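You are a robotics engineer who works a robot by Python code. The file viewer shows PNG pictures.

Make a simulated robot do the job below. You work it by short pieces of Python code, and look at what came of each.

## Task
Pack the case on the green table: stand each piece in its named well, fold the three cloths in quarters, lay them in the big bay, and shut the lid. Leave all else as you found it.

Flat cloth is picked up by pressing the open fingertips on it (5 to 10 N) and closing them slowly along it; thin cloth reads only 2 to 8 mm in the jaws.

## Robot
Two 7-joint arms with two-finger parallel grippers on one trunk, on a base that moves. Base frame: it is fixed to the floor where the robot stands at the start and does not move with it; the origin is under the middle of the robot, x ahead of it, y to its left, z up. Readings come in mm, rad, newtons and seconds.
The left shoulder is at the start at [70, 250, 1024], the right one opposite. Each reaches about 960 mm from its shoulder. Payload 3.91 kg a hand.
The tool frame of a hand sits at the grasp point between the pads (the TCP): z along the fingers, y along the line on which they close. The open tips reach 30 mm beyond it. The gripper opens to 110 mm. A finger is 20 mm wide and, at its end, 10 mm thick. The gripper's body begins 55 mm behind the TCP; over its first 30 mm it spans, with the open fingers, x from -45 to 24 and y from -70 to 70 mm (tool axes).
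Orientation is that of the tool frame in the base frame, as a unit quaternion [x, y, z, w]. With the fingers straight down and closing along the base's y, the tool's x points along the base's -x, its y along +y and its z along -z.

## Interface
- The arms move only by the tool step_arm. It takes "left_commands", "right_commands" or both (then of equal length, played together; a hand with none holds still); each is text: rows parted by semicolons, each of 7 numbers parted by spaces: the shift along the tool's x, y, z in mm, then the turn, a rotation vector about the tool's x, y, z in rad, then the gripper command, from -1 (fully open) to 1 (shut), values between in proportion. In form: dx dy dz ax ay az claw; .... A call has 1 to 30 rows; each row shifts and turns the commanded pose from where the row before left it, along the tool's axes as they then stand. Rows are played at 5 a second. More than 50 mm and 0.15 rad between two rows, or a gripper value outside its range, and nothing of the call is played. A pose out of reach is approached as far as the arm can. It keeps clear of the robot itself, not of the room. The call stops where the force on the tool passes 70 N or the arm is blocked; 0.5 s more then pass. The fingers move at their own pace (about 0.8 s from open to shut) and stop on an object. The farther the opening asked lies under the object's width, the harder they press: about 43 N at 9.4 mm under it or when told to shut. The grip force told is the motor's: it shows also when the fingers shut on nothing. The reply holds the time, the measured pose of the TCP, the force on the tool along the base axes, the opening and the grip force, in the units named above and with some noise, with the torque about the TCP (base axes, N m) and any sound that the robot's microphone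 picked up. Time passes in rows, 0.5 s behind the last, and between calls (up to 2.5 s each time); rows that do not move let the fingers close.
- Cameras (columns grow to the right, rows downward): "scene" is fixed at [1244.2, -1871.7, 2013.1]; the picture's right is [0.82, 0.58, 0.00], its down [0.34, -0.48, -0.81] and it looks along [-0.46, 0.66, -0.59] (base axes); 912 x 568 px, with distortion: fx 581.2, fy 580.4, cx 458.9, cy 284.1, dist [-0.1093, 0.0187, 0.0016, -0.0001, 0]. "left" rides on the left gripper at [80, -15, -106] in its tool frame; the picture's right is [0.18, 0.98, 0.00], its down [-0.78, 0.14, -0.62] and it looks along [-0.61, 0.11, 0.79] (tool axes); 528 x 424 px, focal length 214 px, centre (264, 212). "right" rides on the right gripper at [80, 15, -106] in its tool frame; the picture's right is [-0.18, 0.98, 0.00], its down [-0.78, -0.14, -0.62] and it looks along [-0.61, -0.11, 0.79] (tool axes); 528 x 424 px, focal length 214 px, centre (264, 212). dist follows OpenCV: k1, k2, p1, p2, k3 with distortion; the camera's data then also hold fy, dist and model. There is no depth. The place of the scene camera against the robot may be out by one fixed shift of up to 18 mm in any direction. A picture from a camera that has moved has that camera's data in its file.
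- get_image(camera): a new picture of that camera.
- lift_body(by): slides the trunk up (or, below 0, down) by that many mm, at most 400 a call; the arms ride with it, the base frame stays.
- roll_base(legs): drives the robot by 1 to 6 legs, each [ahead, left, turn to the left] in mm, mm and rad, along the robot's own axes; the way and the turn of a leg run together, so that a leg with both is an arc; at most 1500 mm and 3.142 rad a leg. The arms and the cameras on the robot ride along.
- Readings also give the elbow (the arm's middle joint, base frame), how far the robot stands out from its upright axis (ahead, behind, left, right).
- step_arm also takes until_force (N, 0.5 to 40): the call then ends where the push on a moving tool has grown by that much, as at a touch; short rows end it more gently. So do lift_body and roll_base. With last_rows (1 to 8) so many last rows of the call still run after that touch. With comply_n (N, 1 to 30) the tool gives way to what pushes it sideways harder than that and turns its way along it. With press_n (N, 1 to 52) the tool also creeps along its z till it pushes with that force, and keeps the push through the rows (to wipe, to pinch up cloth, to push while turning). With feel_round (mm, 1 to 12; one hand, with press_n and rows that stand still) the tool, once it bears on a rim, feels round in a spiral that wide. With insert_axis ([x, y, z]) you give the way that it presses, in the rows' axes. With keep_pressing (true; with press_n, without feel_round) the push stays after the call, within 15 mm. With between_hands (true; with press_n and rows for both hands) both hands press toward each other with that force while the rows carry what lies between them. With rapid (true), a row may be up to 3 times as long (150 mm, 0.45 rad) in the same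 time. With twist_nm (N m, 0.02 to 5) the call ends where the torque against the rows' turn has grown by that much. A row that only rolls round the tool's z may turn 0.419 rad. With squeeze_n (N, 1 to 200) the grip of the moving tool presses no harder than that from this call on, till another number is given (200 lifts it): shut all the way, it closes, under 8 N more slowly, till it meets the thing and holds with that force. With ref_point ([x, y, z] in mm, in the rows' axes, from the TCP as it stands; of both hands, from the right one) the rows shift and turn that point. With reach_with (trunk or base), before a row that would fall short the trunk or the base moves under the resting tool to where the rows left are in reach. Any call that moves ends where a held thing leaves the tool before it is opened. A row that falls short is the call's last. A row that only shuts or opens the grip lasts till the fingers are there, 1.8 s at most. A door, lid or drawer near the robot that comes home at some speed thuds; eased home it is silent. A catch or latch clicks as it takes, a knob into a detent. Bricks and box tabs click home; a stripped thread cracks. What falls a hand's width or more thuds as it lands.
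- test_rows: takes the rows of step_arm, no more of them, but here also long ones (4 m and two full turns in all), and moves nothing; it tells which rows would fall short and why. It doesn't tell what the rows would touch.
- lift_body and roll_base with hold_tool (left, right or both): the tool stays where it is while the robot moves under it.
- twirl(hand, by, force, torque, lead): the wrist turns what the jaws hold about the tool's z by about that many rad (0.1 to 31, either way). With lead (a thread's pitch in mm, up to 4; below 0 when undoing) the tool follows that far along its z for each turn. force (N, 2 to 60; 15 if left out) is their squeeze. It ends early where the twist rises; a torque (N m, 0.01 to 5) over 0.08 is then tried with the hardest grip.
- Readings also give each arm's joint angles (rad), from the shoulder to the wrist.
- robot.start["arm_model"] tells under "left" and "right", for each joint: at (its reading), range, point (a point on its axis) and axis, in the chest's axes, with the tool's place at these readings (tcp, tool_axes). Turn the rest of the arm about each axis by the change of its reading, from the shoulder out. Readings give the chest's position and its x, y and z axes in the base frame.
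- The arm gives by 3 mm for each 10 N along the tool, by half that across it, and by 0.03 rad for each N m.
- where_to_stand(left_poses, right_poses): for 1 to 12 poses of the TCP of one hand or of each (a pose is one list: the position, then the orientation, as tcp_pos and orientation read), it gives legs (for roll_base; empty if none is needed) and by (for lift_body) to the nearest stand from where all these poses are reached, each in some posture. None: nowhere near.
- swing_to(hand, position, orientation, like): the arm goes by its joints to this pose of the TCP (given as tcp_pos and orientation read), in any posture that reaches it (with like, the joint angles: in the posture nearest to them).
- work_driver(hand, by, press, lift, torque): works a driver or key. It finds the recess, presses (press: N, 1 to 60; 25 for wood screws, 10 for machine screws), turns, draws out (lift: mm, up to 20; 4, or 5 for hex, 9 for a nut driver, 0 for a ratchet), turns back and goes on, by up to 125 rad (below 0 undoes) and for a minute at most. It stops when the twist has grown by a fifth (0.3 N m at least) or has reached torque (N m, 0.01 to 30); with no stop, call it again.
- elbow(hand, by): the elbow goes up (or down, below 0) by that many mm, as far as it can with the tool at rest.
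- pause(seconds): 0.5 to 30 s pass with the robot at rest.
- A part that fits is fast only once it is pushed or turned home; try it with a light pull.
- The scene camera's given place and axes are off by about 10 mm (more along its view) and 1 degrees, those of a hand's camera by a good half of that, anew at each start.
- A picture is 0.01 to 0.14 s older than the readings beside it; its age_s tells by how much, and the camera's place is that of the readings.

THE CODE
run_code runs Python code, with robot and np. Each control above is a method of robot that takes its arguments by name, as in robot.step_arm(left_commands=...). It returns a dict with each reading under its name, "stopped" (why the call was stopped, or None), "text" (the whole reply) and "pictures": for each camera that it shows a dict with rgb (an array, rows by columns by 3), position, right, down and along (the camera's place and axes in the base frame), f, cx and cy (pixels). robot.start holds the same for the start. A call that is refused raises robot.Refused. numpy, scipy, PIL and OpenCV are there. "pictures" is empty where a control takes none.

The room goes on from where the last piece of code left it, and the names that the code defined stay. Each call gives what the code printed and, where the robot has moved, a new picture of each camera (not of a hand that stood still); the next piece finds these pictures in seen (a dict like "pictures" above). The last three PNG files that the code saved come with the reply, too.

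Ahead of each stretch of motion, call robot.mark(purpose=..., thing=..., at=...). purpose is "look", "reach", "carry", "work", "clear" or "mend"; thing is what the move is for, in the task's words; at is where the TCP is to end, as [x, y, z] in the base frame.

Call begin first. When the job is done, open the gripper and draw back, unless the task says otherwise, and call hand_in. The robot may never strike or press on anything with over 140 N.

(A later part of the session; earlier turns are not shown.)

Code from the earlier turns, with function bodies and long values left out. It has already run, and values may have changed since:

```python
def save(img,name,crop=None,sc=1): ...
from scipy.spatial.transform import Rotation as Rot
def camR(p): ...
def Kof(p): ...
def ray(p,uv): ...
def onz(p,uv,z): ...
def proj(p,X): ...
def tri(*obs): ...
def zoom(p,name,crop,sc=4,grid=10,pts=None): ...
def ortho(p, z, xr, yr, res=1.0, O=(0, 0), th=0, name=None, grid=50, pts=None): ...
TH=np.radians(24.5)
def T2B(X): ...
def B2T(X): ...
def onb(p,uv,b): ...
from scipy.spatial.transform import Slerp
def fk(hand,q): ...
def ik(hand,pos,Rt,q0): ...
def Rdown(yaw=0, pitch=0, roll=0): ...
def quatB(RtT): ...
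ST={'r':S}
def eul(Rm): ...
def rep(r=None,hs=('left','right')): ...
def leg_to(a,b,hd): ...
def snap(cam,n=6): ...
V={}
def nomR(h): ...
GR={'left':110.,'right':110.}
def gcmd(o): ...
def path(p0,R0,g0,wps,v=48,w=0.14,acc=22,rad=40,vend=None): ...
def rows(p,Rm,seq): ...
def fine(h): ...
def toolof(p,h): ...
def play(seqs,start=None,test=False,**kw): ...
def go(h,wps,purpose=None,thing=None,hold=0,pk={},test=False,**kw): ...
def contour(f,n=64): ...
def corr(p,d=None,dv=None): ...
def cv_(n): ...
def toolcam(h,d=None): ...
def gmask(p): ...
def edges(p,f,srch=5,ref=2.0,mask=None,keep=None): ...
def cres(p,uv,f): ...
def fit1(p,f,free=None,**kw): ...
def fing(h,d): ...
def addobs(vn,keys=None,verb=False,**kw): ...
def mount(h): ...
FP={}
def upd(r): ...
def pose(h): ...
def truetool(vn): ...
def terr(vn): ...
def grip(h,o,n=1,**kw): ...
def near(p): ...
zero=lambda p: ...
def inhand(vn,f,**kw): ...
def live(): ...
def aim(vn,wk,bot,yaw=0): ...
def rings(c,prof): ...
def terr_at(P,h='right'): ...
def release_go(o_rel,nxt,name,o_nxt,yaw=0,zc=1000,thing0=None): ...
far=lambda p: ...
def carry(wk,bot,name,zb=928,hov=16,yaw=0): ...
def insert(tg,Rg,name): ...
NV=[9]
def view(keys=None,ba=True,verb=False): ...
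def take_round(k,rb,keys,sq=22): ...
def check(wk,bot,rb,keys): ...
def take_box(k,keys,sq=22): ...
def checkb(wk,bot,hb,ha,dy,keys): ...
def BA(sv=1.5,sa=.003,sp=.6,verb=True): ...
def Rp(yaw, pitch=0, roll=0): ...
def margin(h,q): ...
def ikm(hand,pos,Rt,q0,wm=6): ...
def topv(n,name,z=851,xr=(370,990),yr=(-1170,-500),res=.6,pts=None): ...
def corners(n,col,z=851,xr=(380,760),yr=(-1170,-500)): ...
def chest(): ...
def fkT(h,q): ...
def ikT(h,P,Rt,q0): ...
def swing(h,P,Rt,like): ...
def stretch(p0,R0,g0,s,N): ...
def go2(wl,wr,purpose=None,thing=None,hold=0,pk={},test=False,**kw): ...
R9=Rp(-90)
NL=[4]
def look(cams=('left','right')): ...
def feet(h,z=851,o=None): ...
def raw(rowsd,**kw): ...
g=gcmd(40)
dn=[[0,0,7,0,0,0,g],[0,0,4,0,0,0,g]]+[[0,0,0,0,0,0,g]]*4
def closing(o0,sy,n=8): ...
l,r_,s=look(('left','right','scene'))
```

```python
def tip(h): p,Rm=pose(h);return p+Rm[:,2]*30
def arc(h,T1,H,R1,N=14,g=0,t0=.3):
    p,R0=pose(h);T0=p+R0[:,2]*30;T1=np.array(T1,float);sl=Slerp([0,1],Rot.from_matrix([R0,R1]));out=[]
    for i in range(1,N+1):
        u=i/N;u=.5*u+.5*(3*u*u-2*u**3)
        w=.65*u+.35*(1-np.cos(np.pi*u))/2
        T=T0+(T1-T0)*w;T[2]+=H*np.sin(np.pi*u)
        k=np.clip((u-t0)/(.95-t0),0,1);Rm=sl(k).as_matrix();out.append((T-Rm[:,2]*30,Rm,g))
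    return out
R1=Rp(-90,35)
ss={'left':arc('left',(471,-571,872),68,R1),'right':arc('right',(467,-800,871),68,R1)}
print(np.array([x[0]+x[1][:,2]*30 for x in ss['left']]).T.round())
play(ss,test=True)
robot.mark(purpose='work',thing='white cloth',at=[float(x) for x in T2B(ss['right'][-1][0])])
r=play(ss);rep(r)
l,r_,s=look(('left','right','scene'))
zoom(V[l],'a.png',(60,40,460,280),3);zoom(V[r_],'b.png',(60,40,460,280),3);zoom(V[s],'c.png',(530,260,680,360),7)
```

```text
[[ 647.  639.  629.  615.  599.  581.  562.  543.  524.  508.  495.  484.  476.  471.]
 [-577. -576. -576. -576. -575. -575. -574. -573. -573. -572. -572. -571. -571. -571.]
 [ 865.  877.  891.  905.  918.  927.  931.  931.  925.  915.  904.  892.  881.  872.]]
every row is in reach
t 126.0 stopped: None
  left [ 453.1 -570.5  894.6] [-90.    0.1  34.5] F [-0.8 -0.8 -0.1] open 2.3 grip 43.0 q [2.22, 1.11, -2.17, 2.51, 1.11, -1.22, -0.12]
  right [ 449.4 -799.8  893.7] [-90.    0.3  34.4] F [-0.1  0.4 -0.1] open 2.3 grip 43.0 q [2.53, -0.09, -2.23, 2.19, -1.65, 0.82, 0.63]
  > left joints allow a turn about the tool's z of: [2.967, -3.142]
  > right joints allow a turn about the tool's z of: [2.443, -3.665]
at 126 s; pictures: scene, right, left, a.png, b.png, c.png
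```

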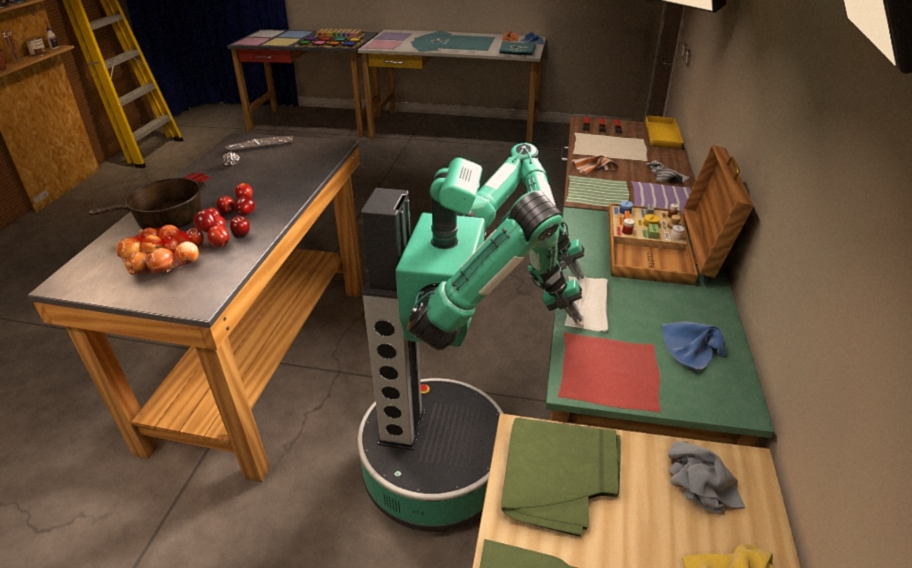

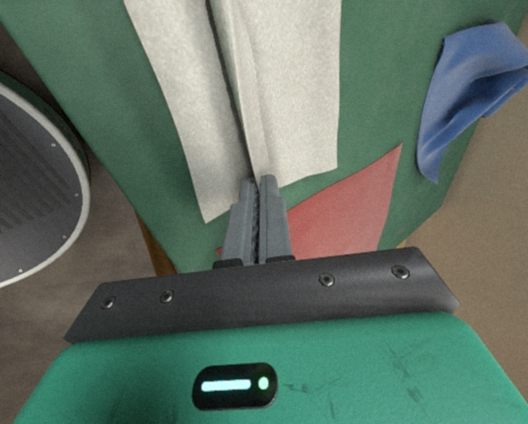

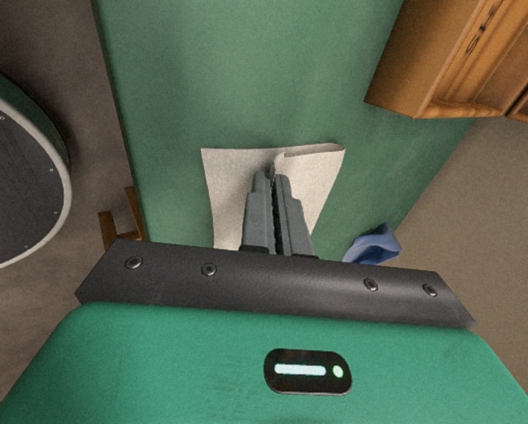

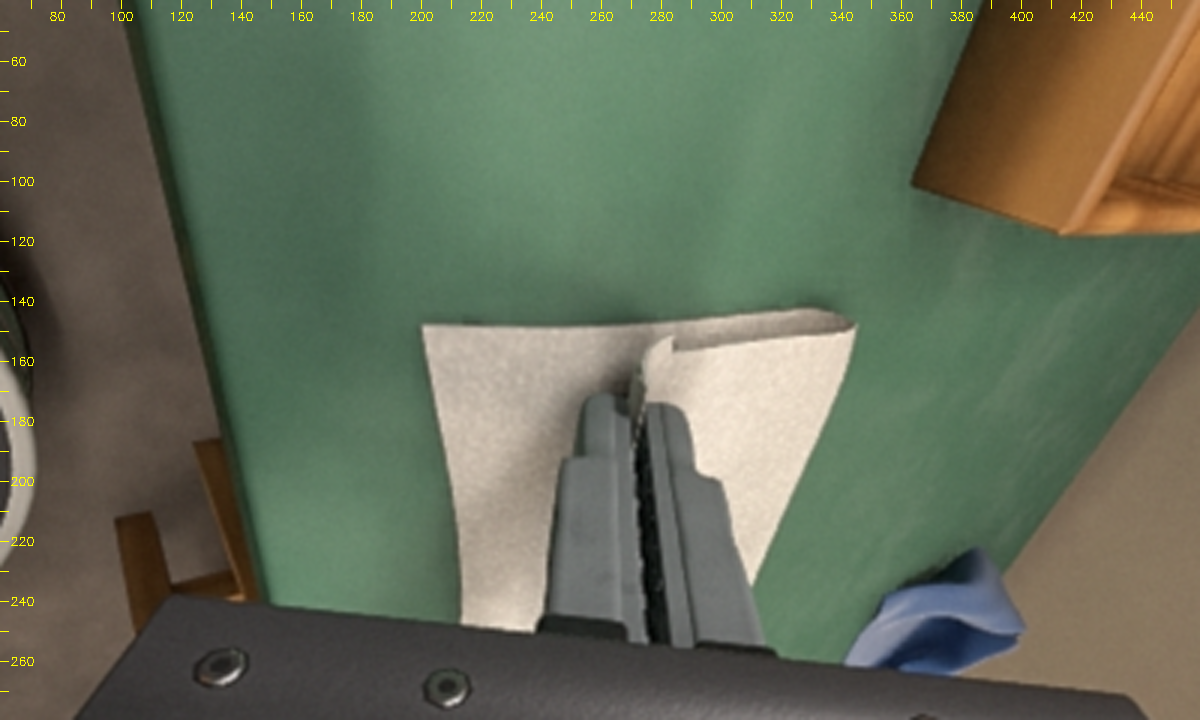

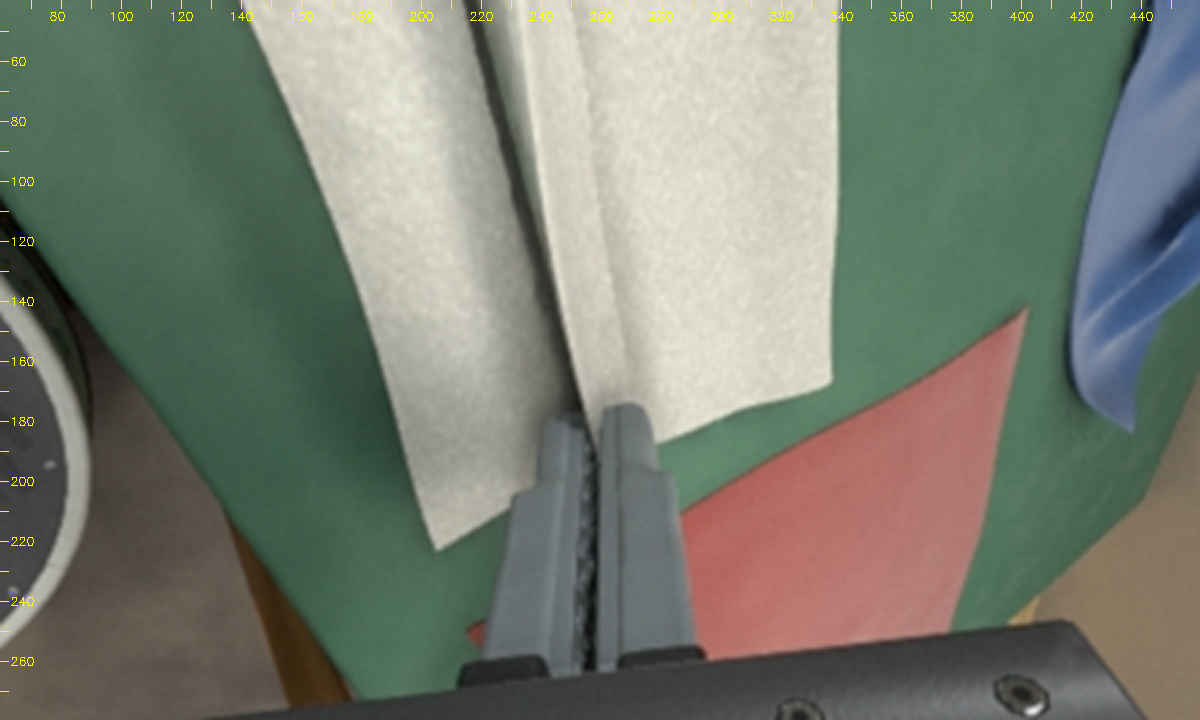

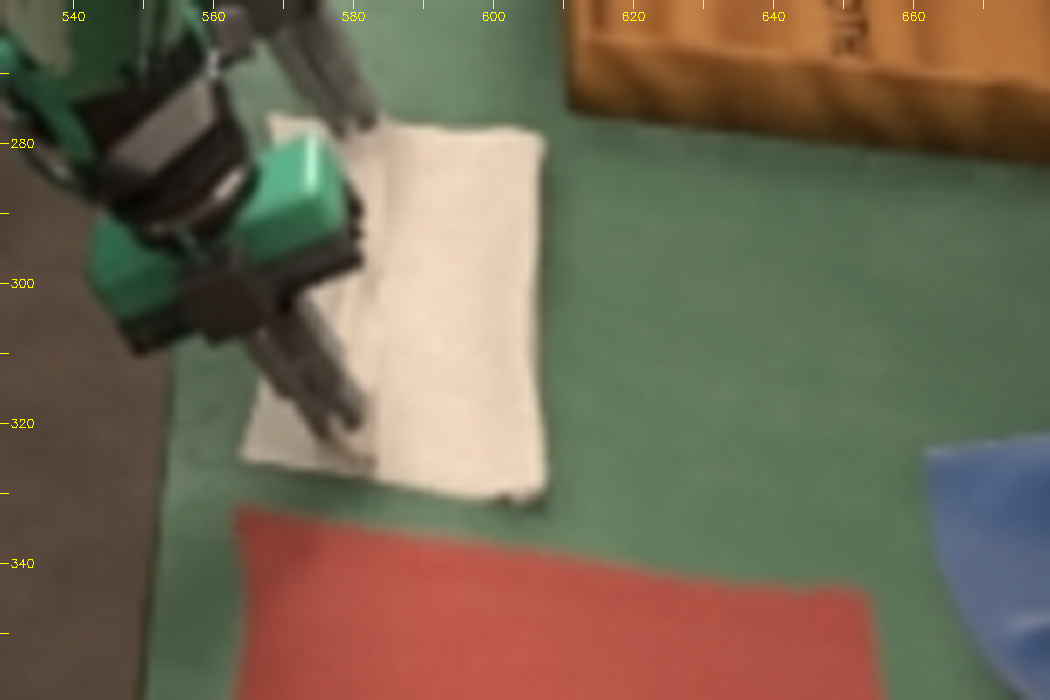

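```python
def rel(h,steps):
    p,Rm=pose(h);out=[]
    for d,g in steps: p=p+d;out.append((p,Rm,g))
    return out
st=[((-2,0,2),14),((-8,0,3),22),((-14,0,2),26),((-16,0,4),26),((-8,0,16),26),((0,0,20),26)]
ss={h:rel(h,[(np.array(d,float),g) for d,g in st]) for h in ('left','right')}
ss['left']=[(p+[0,0,0],Rm,g) for p,Rm,g in ss['left']]
print(ST['r']['left_joint angles'])
play(ss,test=True)
```

```text
[2.22, 1.112, -2.173, 2.508, 1.112, -1.223, -0.117]
left hand would fall short: row 2, 3, 4, 5 (row 2: joint 4 at its end (1 is at the shoulder); short by 7.0 mm and 0.0 rad; the last pose is in reach with the trunk moved by -100.0 mm; with reach_with the robot looks for a place from which the rows are in reach)
at 126 s; pictures: scene
```

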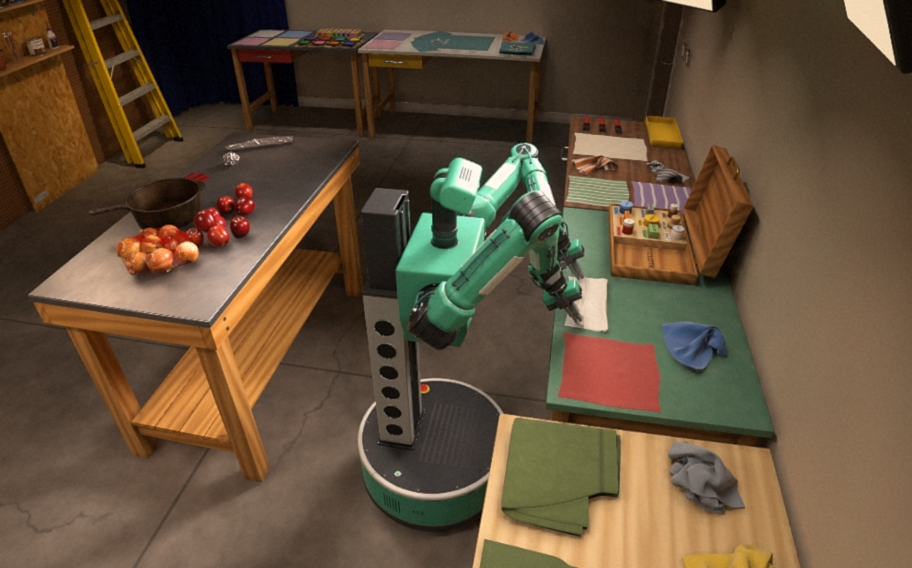

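```python
def sweep(h,tab,d=np.array([-1.,0,0]),mk=lambda t:Rp(-90,t),sy=1):
    T0=tip(h);out=[]
    for da,dz,t,o in tab:
        Rm=mk(t);T=T0+d*da+[0,0,dz]-sy*Rm[:,1]*o/2   # T0 tracks the outer finger's tip
        out.append((T-Rm[:,2]*30,Rm,o))
    return out
tab=[(-3,3,31,14),(4,3,25,22),(18,2,18,26),(34,3,12,28),(42,22,8,28),(42,55,4,30)]
ss={h:sweep(h,tab) for h in ('left','right')}
print(tip('left'),tip('right'))
play(ss,test=True)
robot.mark(purpose='clear',thing='white cloth',at=[float(x) for x in T2B(ss['right'][-1][0])])
r=play(ss);rep(r)
```

```text
[ 470.1 -570.6  869.9] [ 466.4 -800.   869. ]
every row is in reach
t 128.2 stopped: None
  left [ 410.  -570.9  954.3] [-90.   -0.1   4.3] F [-0.8  0.1  0.3] open 30.2 grip 0.1 q [2.36, 1.04, -2.06, 2.31, 1.91, -1.45, -0.43]
  right [ 406.9 -800.1  952.2] [-89.9  -0.2   4.2] F [-0.2 -0.5 -0.2] open 30.0 grip 0.0 q [2.39, 0.17, -2.0, 2.03, -0.96, 1.07, -0.02]
  > left joints allow a turn about the tool's z of: [2.618, -3.491]
  > right joints allow a turn about the tool's z of: [3.316, -3.142]
at 128 s; pictures: scene, right, left
```

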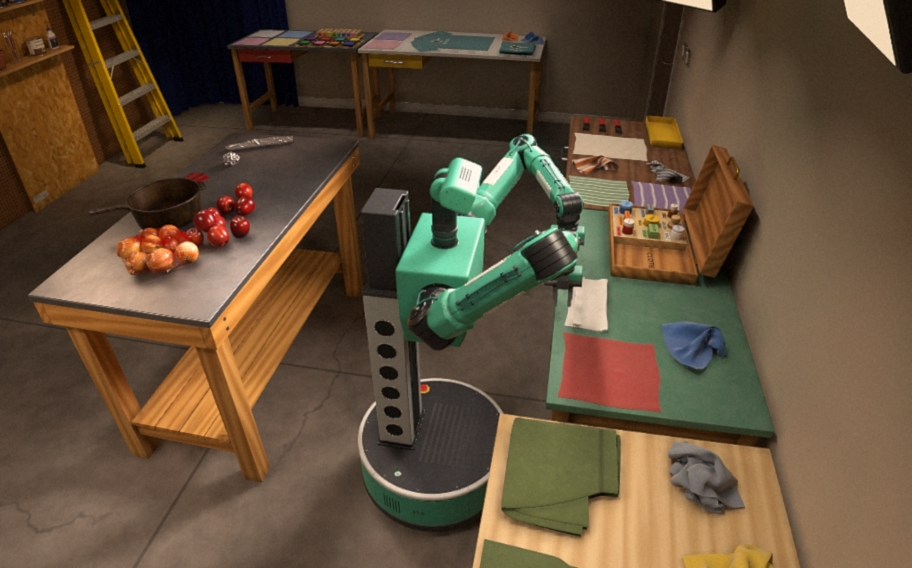

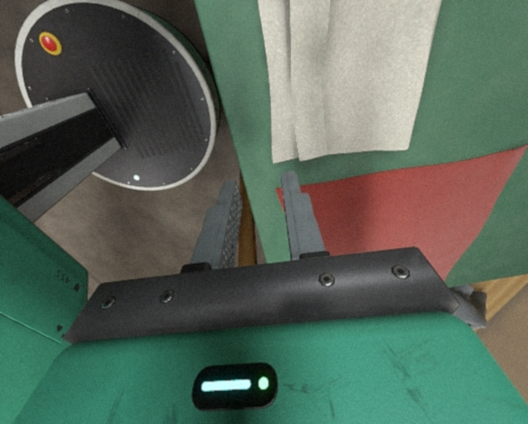

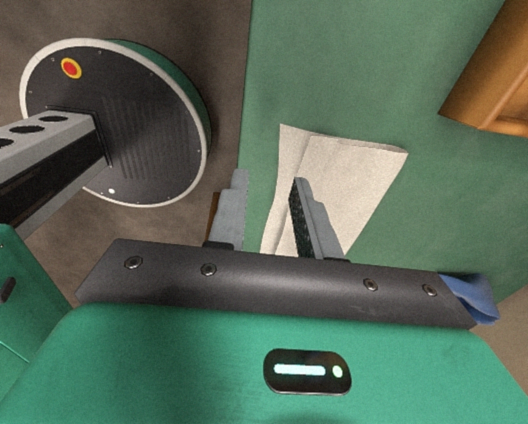

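```python
l,r_,s=look(('left','right','scene'))
def stretchc(im):
    return im
ortho(cv_(l),855,(390,600),(-860,-520),.3,th=TH,name='a.png',grid=20)
ortho(cv_(r_),855,(390,600),(-860,-520),.3,th=TH,name='b.png',grid=20)
zoom(V[r_],'c.png',(240,0,450,190),6)
```

```text
at 128 s; pictures: a.png, b.png, c.png
```

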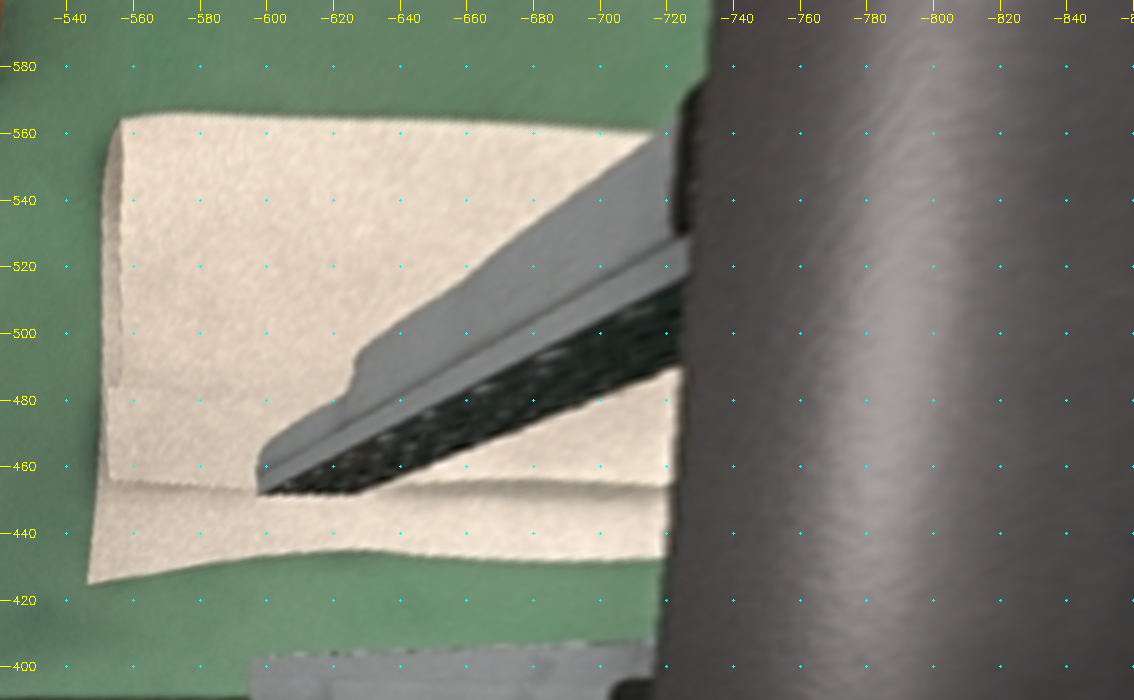

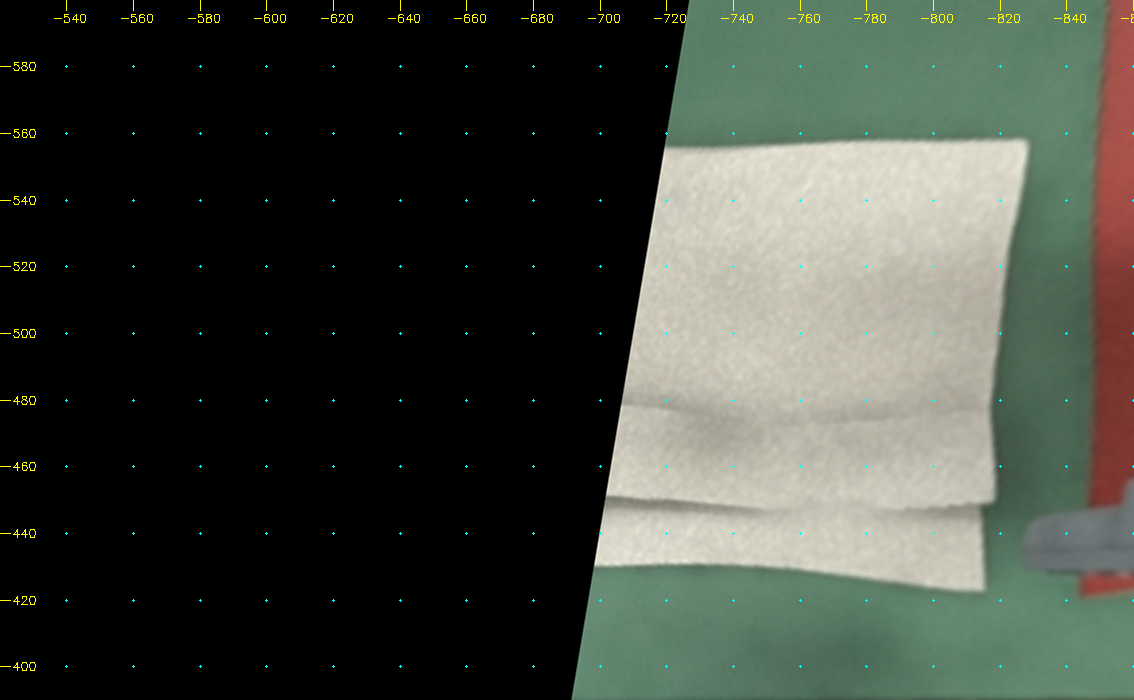

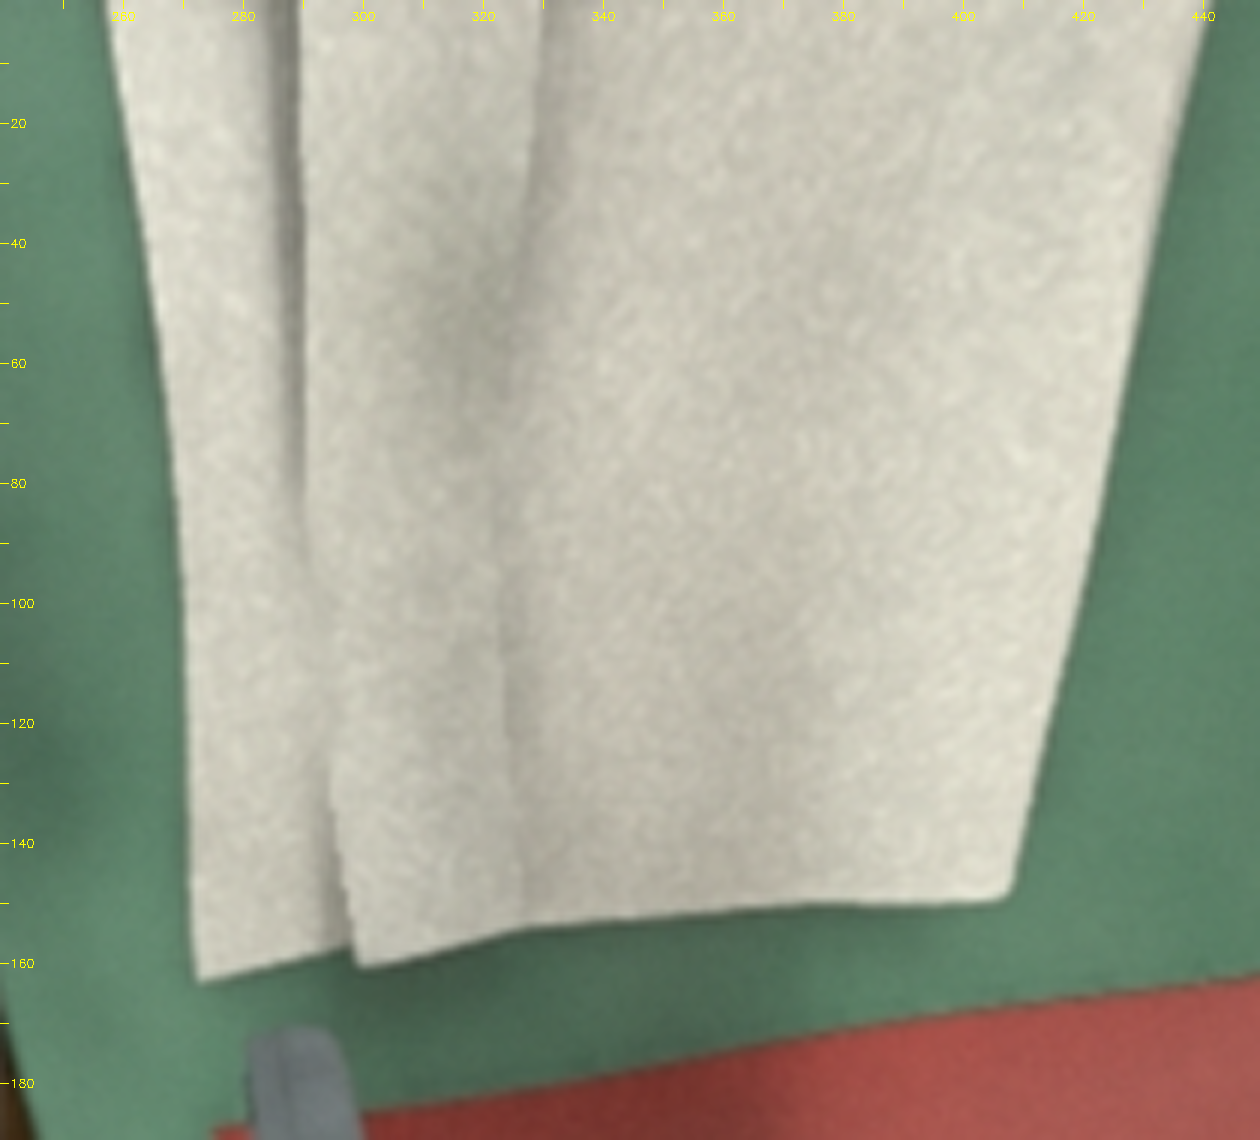

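```python
def stroke(b,z,a0=492,a1=424):
    return [((a0-10,b,z+62),R9,0),((a0,b,z+30),R9,0),((a1,b,z+30),R9,0),((a1-6,b,z+95),R9,0)]
wl=stroke(-595,861);wr=stroke(-777,859.5)
ss={}
for h,w in (('left',wl),('right',wr)):
    s1=path(*pose(h),GR[h],w[:2],rad=15,v=30,acc=16,vend=8);s2=path(w[1][0],R9,0,w[2:],rad=6,v=14,acc=10,vend=14);ss[h]=(s1,s2)
N=max(len(ss[h][0]) for h in ss);ss={h:stretch(*pose(h),GR[h],a,N)+b for h,(a,b) in ss.items()}
print(np.array([x[0] for x in ss['right']]).T.round())
play(ss,test=True)
robot.mark(purpose='mend',thing='white cloth',at=[float(x) for x in T2B(ss['right'][-1][0])])
r=play(ss);rep(r)
l,r_=look()
ortho(cv_(l),855,(390,600),(-860,-520),.3,th=TH,name='a.png',grid=20)
ortho(cv_(r_),855,(390,600),(-860,-520),.3,th=TH,name='b.png',grid=20)
```

```text
[[ 419.  441.  464.  483.  490.  492.  482.  469.  455.  442.  428.  423.  422.  420.  419.  418.]
 [-796. -789. -783. -777. -777. -777. -777. -777. -777. -777. -777. -777. -777. -777. -777. -777.]
 [ 947.  938.  929.  915.  896.  890.  890.  890.  890.  890.  890.  901.  914.  928.  941.  954.]]
every row is in reach
t 132.0 stopped: None
  left [ 418.9 -594.9  955.9] [-89.8  -0.   -0.2] F [-0.8  0.1  0.2] open 0.0 grip 29.6 q [2.33, 0.94, -2.06, 2.24, 1.99, -1.44, -0.42]
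  right [ 418.1 -777.1  955. ] [-90.3  -0.1   0. ] F [-0.4 -0.4 -0.1] open 0.0 grip 31.9 q [2.32, 0.14, -1.97, 1.92, -0.91, 1.13, -0.07]
  > left joints allow a turn about the tool's z of: [2.618, -3.491]
  > right joints allow a turn about the tool's z of: [3.142, -3.142]
at 132 s; pictures: scene, right, left, a.png, b.png
```

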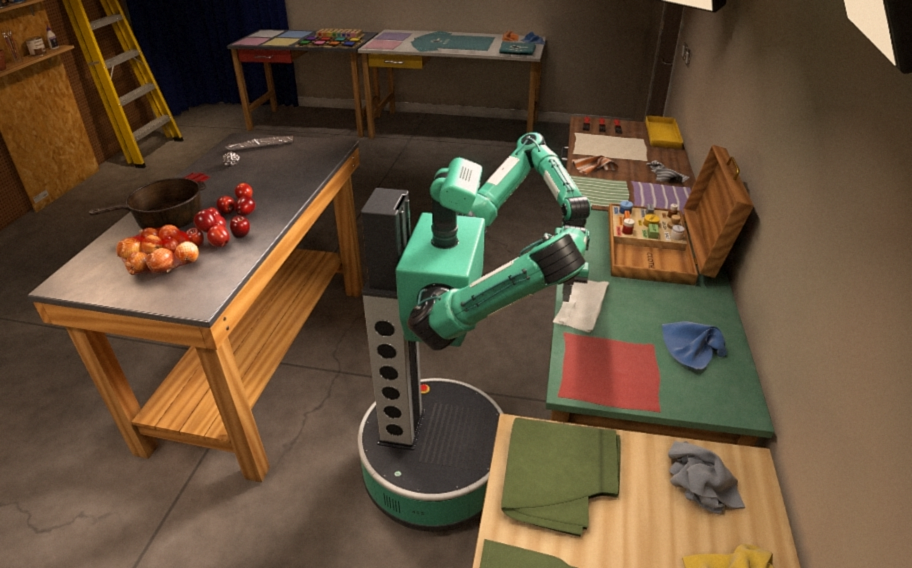

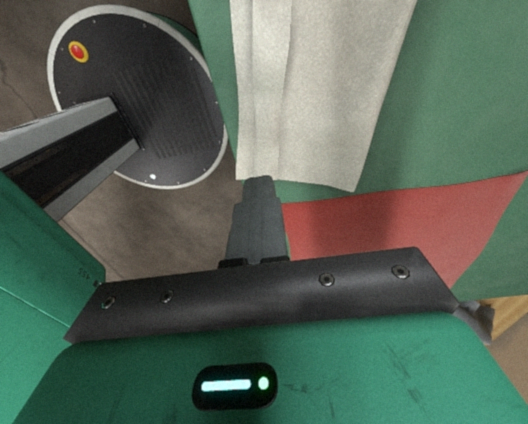

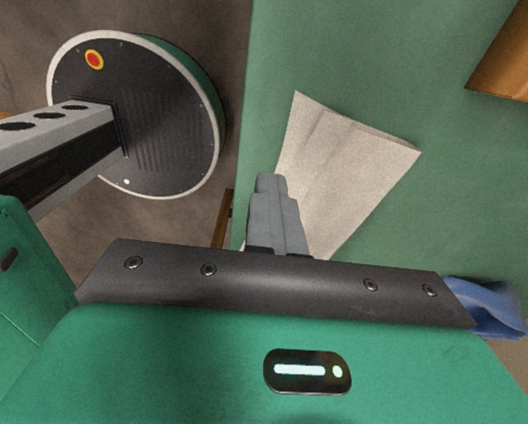

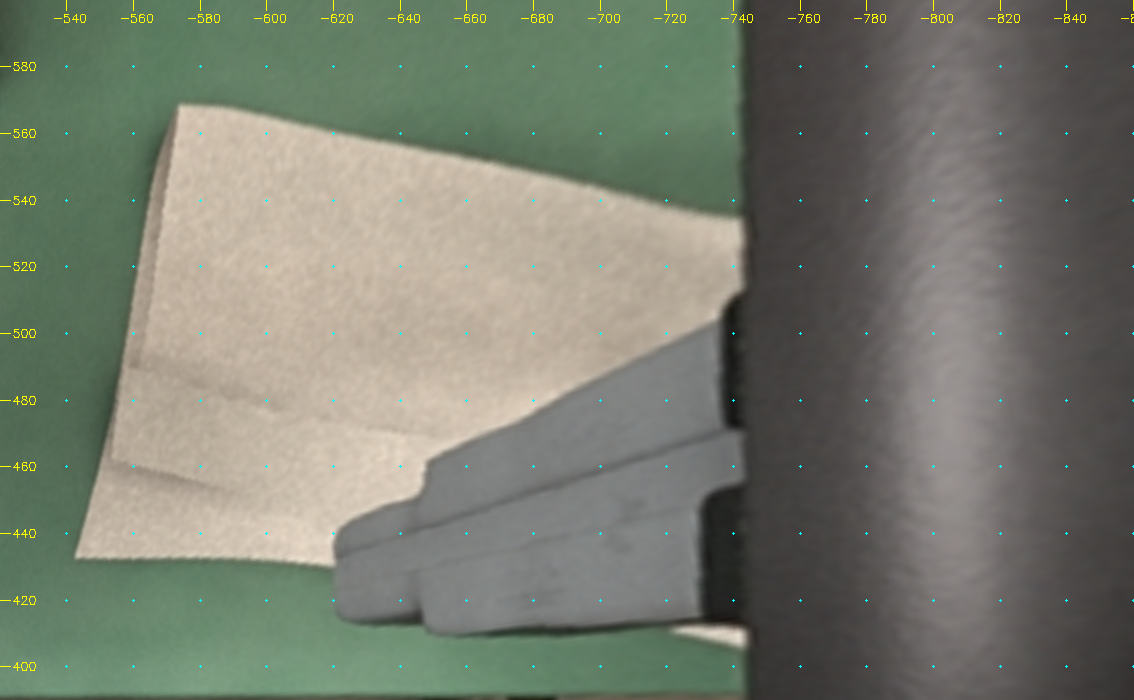

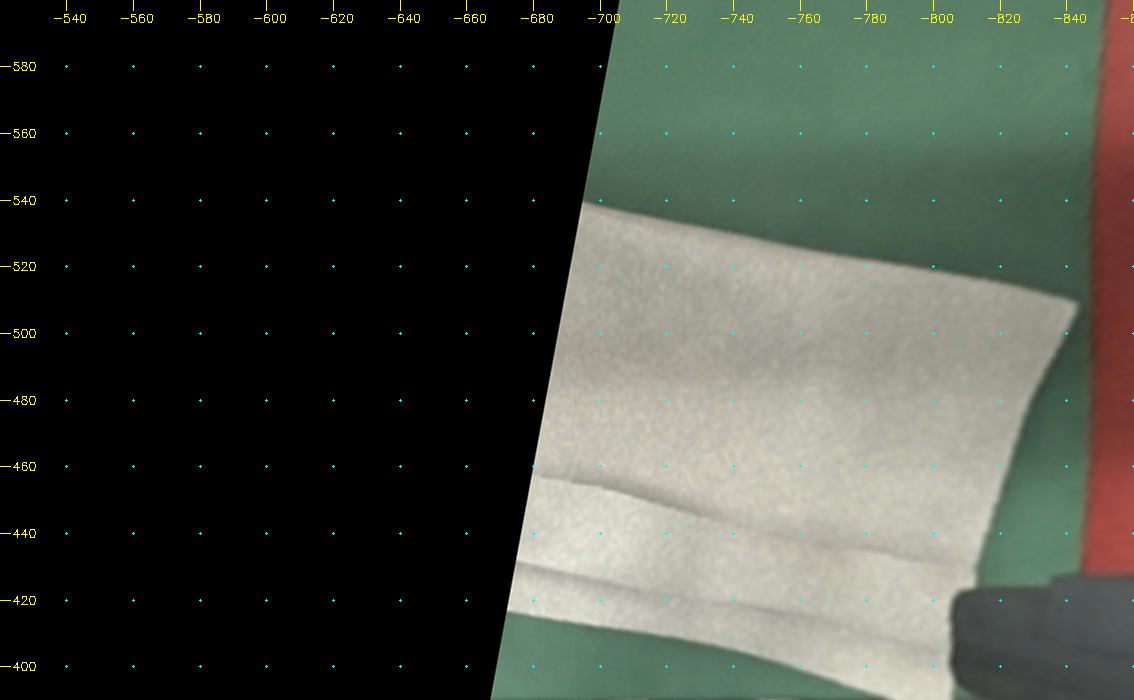

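```python
Rw=Rp(-102.4)
wl=[((540,-590,925),Rw,36),((540,-590,900),Rw,36)];wr=[((491.5,-810.5,925),Rw,36),((491.5,-810.5,899),Rw,36)]
go2(wl,wr,test=True)
r=go2(wl,wr,'mend','white cloth',pk=dict(rad=20))
l,r_=look()
def feetview(l,r_,z=855,hw=80):
    for n,h,nm in ((l,'left','a.png'),(r_,'right','b.png')):
        p=pose(h)[0].round(-1).astype(int);ortho(cv_(n),z,(p[0]-hw,p[0]+hw),(p[1]-hw,p[1]+hw),.2*hw/70,th=TH,name=nm,grid=10 if hw<=80 else 20,pts=feet(h,z))
feetview(l,r_)
```

```text
every row is in reach
t 133.4 stopped: None
  left [ 540.2 -589.7  899.1] [-102.4   -0.1    0. ] F [-1.   0.4  0. ] open 35.9 grip 0.1 q [2.11, 0.81, -2.08, 1.92, 1.88, -1.36, -0.82]
  right [ 491.8 -810.4  899.3] [-102.4    0.1   -0.2] F [ 0.1 -0.4  0.1] open 35.9 grip 0.0 q [2.23, 0.16, -2.13, 1.83, -0.97, 1.07, -0.02]
  > left joints allow a turn about the tool's z of: [2.094, -4.014]
  > right joints allow a turn about the tool's z of: [3.491, -3.142]
at 133 s; pictures: scene, right, left, a.png, b.png
```

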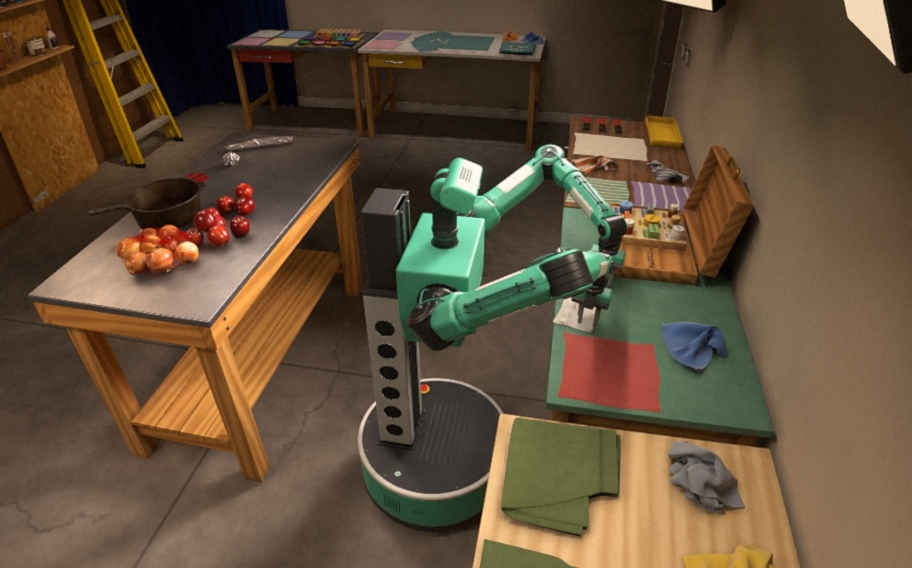

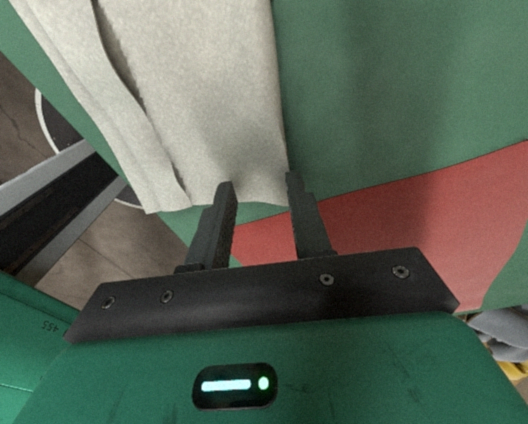

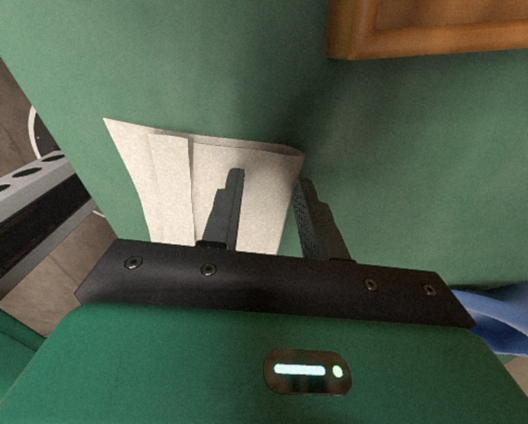

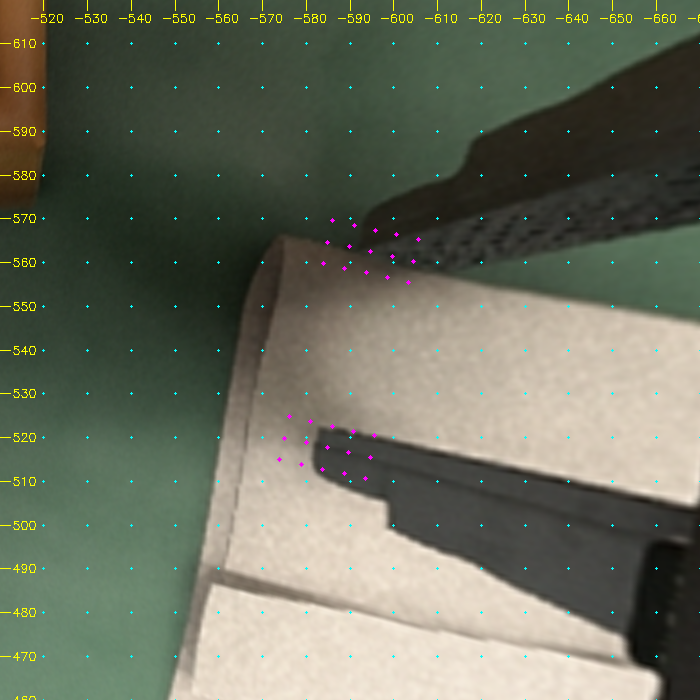

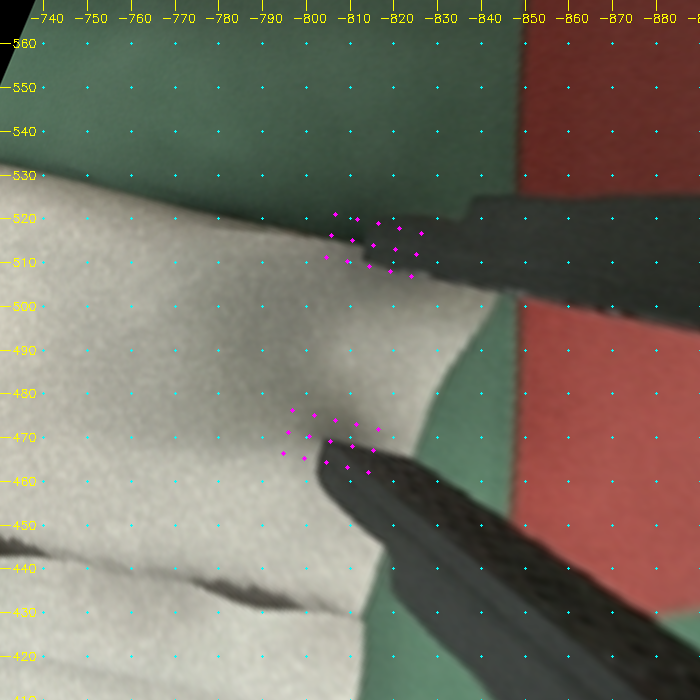

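```python
g=gcmd(36)
dn=[[0,-3,5,0,0,0,g],[0,-2,3,0,0,0,g]]+[[0,0,0,0,0,0,g]]*4
robot.mark(purpose='mend',thing='white cloth',at=[float(x) for x in T2B([487,-809,886])])
r=raw({'left':dn,'right':dn},press_n=7,keep_pressing=True)
if min(r['left_contact_force'][2],r['right_contact_force'][2])>4.5:
    r=raw({'left':closing(36,0,7),'right':closing(36,0,7)},press_n=7)
l,r_=look();zoom(V[l],'a.png',(160,100,360,260),5);zoom(V[r_],'b.png',(160,100,360,260),5)
```

```text
t 134.8 stopped: None
  left [ 535.  -589.2  884.8] [-102.4   -0.2    0.2] F [-1.5  0.3 10.4] open 35.9 grip 0.1 q [2.09, 0.82, -2.09, 1.94, 1.84, -1.34, -0.81]
  right [ 486.3 -809.8  885. ] [-102.4   -0.1    0. ] F [ 0.2 -0.1  4.2] open 35.9 grip 0.1 q [2.21, 0.15, -2.15, 1.85, -0.99, 1.04, 0.01]
  > left joints allow a turn about the tool's z of: [2.094, -3.84]
  > right joints allow a turn about the tool's z of: [3.491, -3.142]
at 135 s; pictures: scene, right, left, a.png, b.png
```

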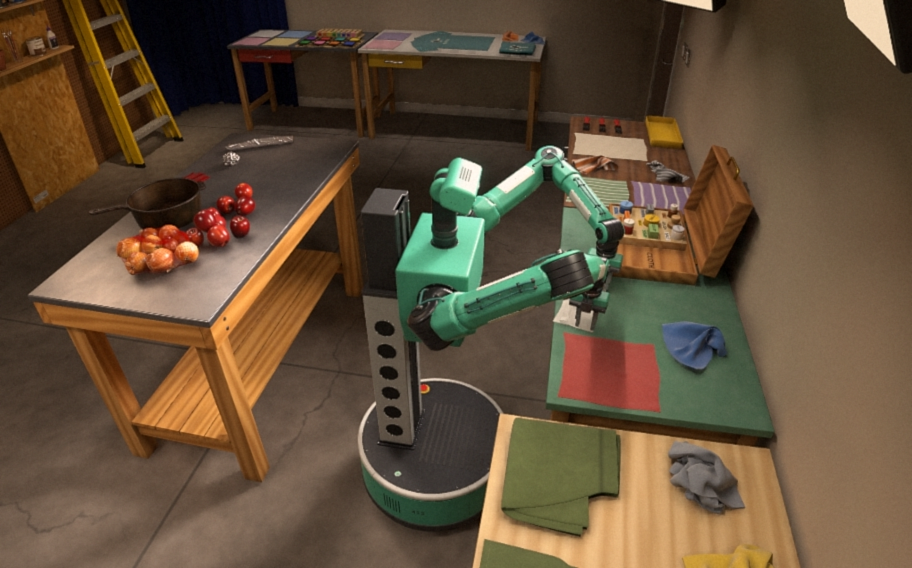

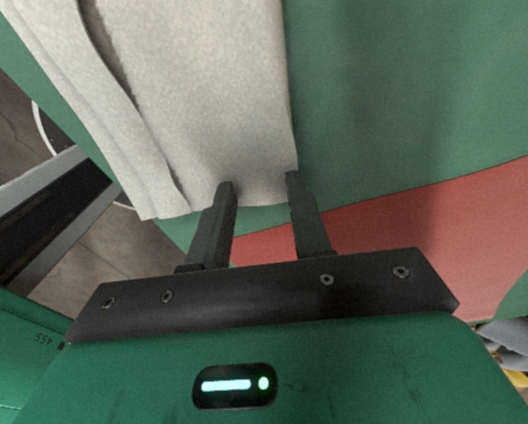

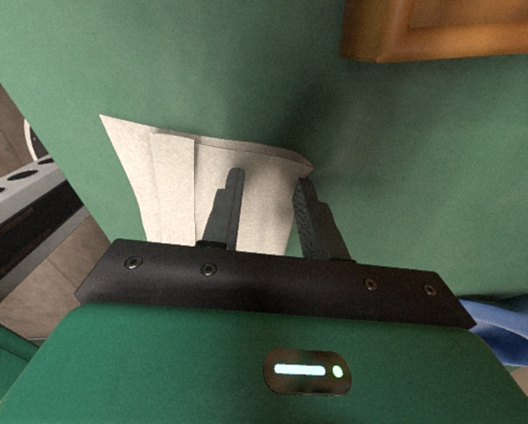

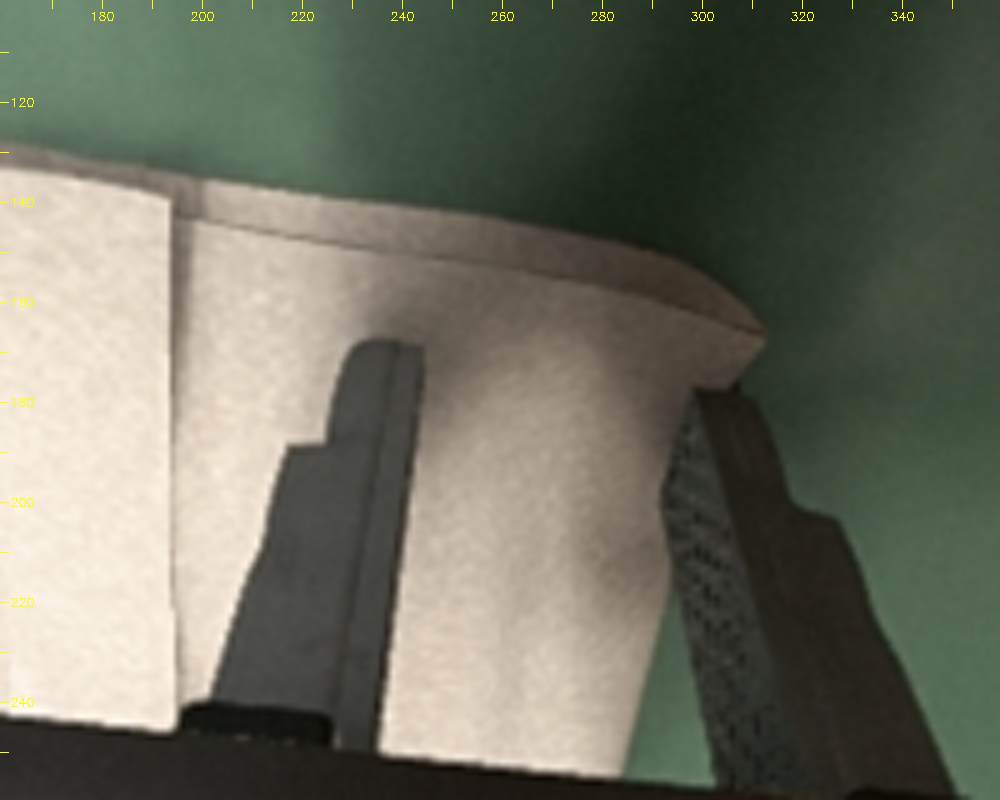

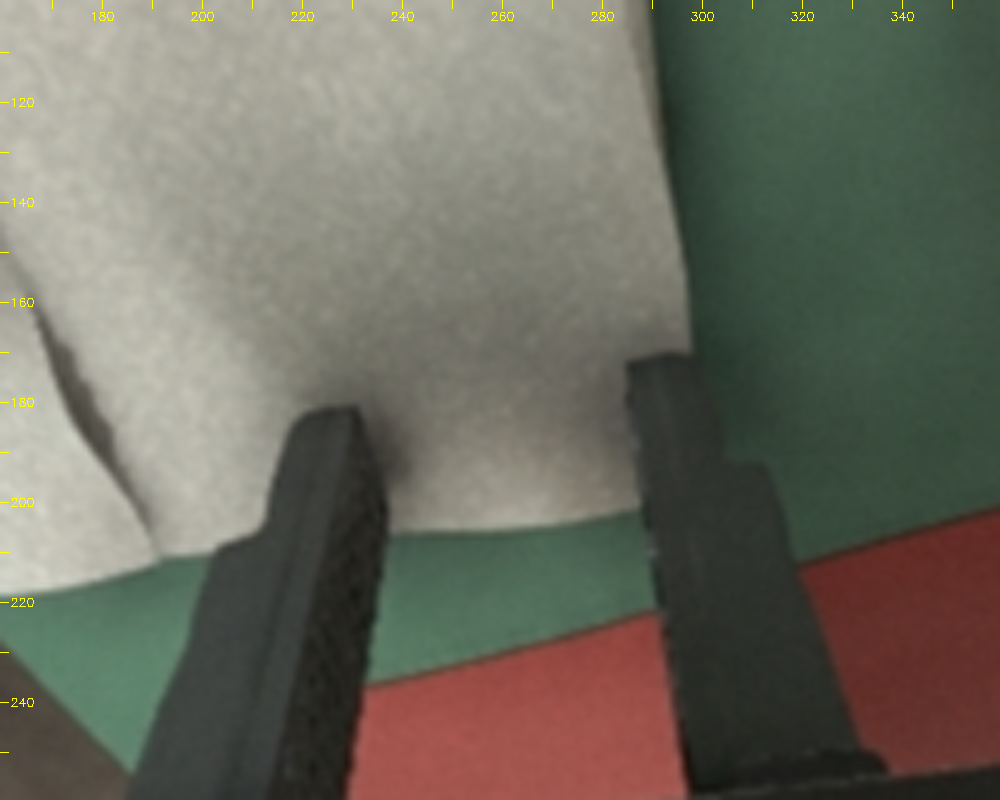

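```python
cl=[[0,0,0,0,0,0,gcmd(36)]]+closing(36,0,7)
r=raw({'left':cl,'right':cl},press_n=7)
l,r_=look();zoom(V[l],'a.png',(160,100,360,260),5);zoom(V[r_],'b.png',(160,100,360,260),5)
```

```text
t 142.8 stopped: None
  left [ 535.6 -589.5  885.3] [-102.5   -0.     0.3] F [-1.2 -0.7  7.3] open 2.7 grip 19.4 q [2.08, 0.82, -2.08, 1.94, 1.84, -1.34, -0.81]
  right [ 487.3 -809.3  884.7] [-102.4   -0.1   -0.1] F [ 0.  -0.1  7. ] open 2.9 grip 42.7 q [2.21, 0.15, -2.14, 1.84, -0.99, 1.04, 0.01]
  > left joints allow a turn about the tool's z of: [2.094, -3.84]
  > right joints allow a turn about the tool's z of: [3.491, -3.142]
at 143 s; pictures: scene, right, left, a.png, b.png
```

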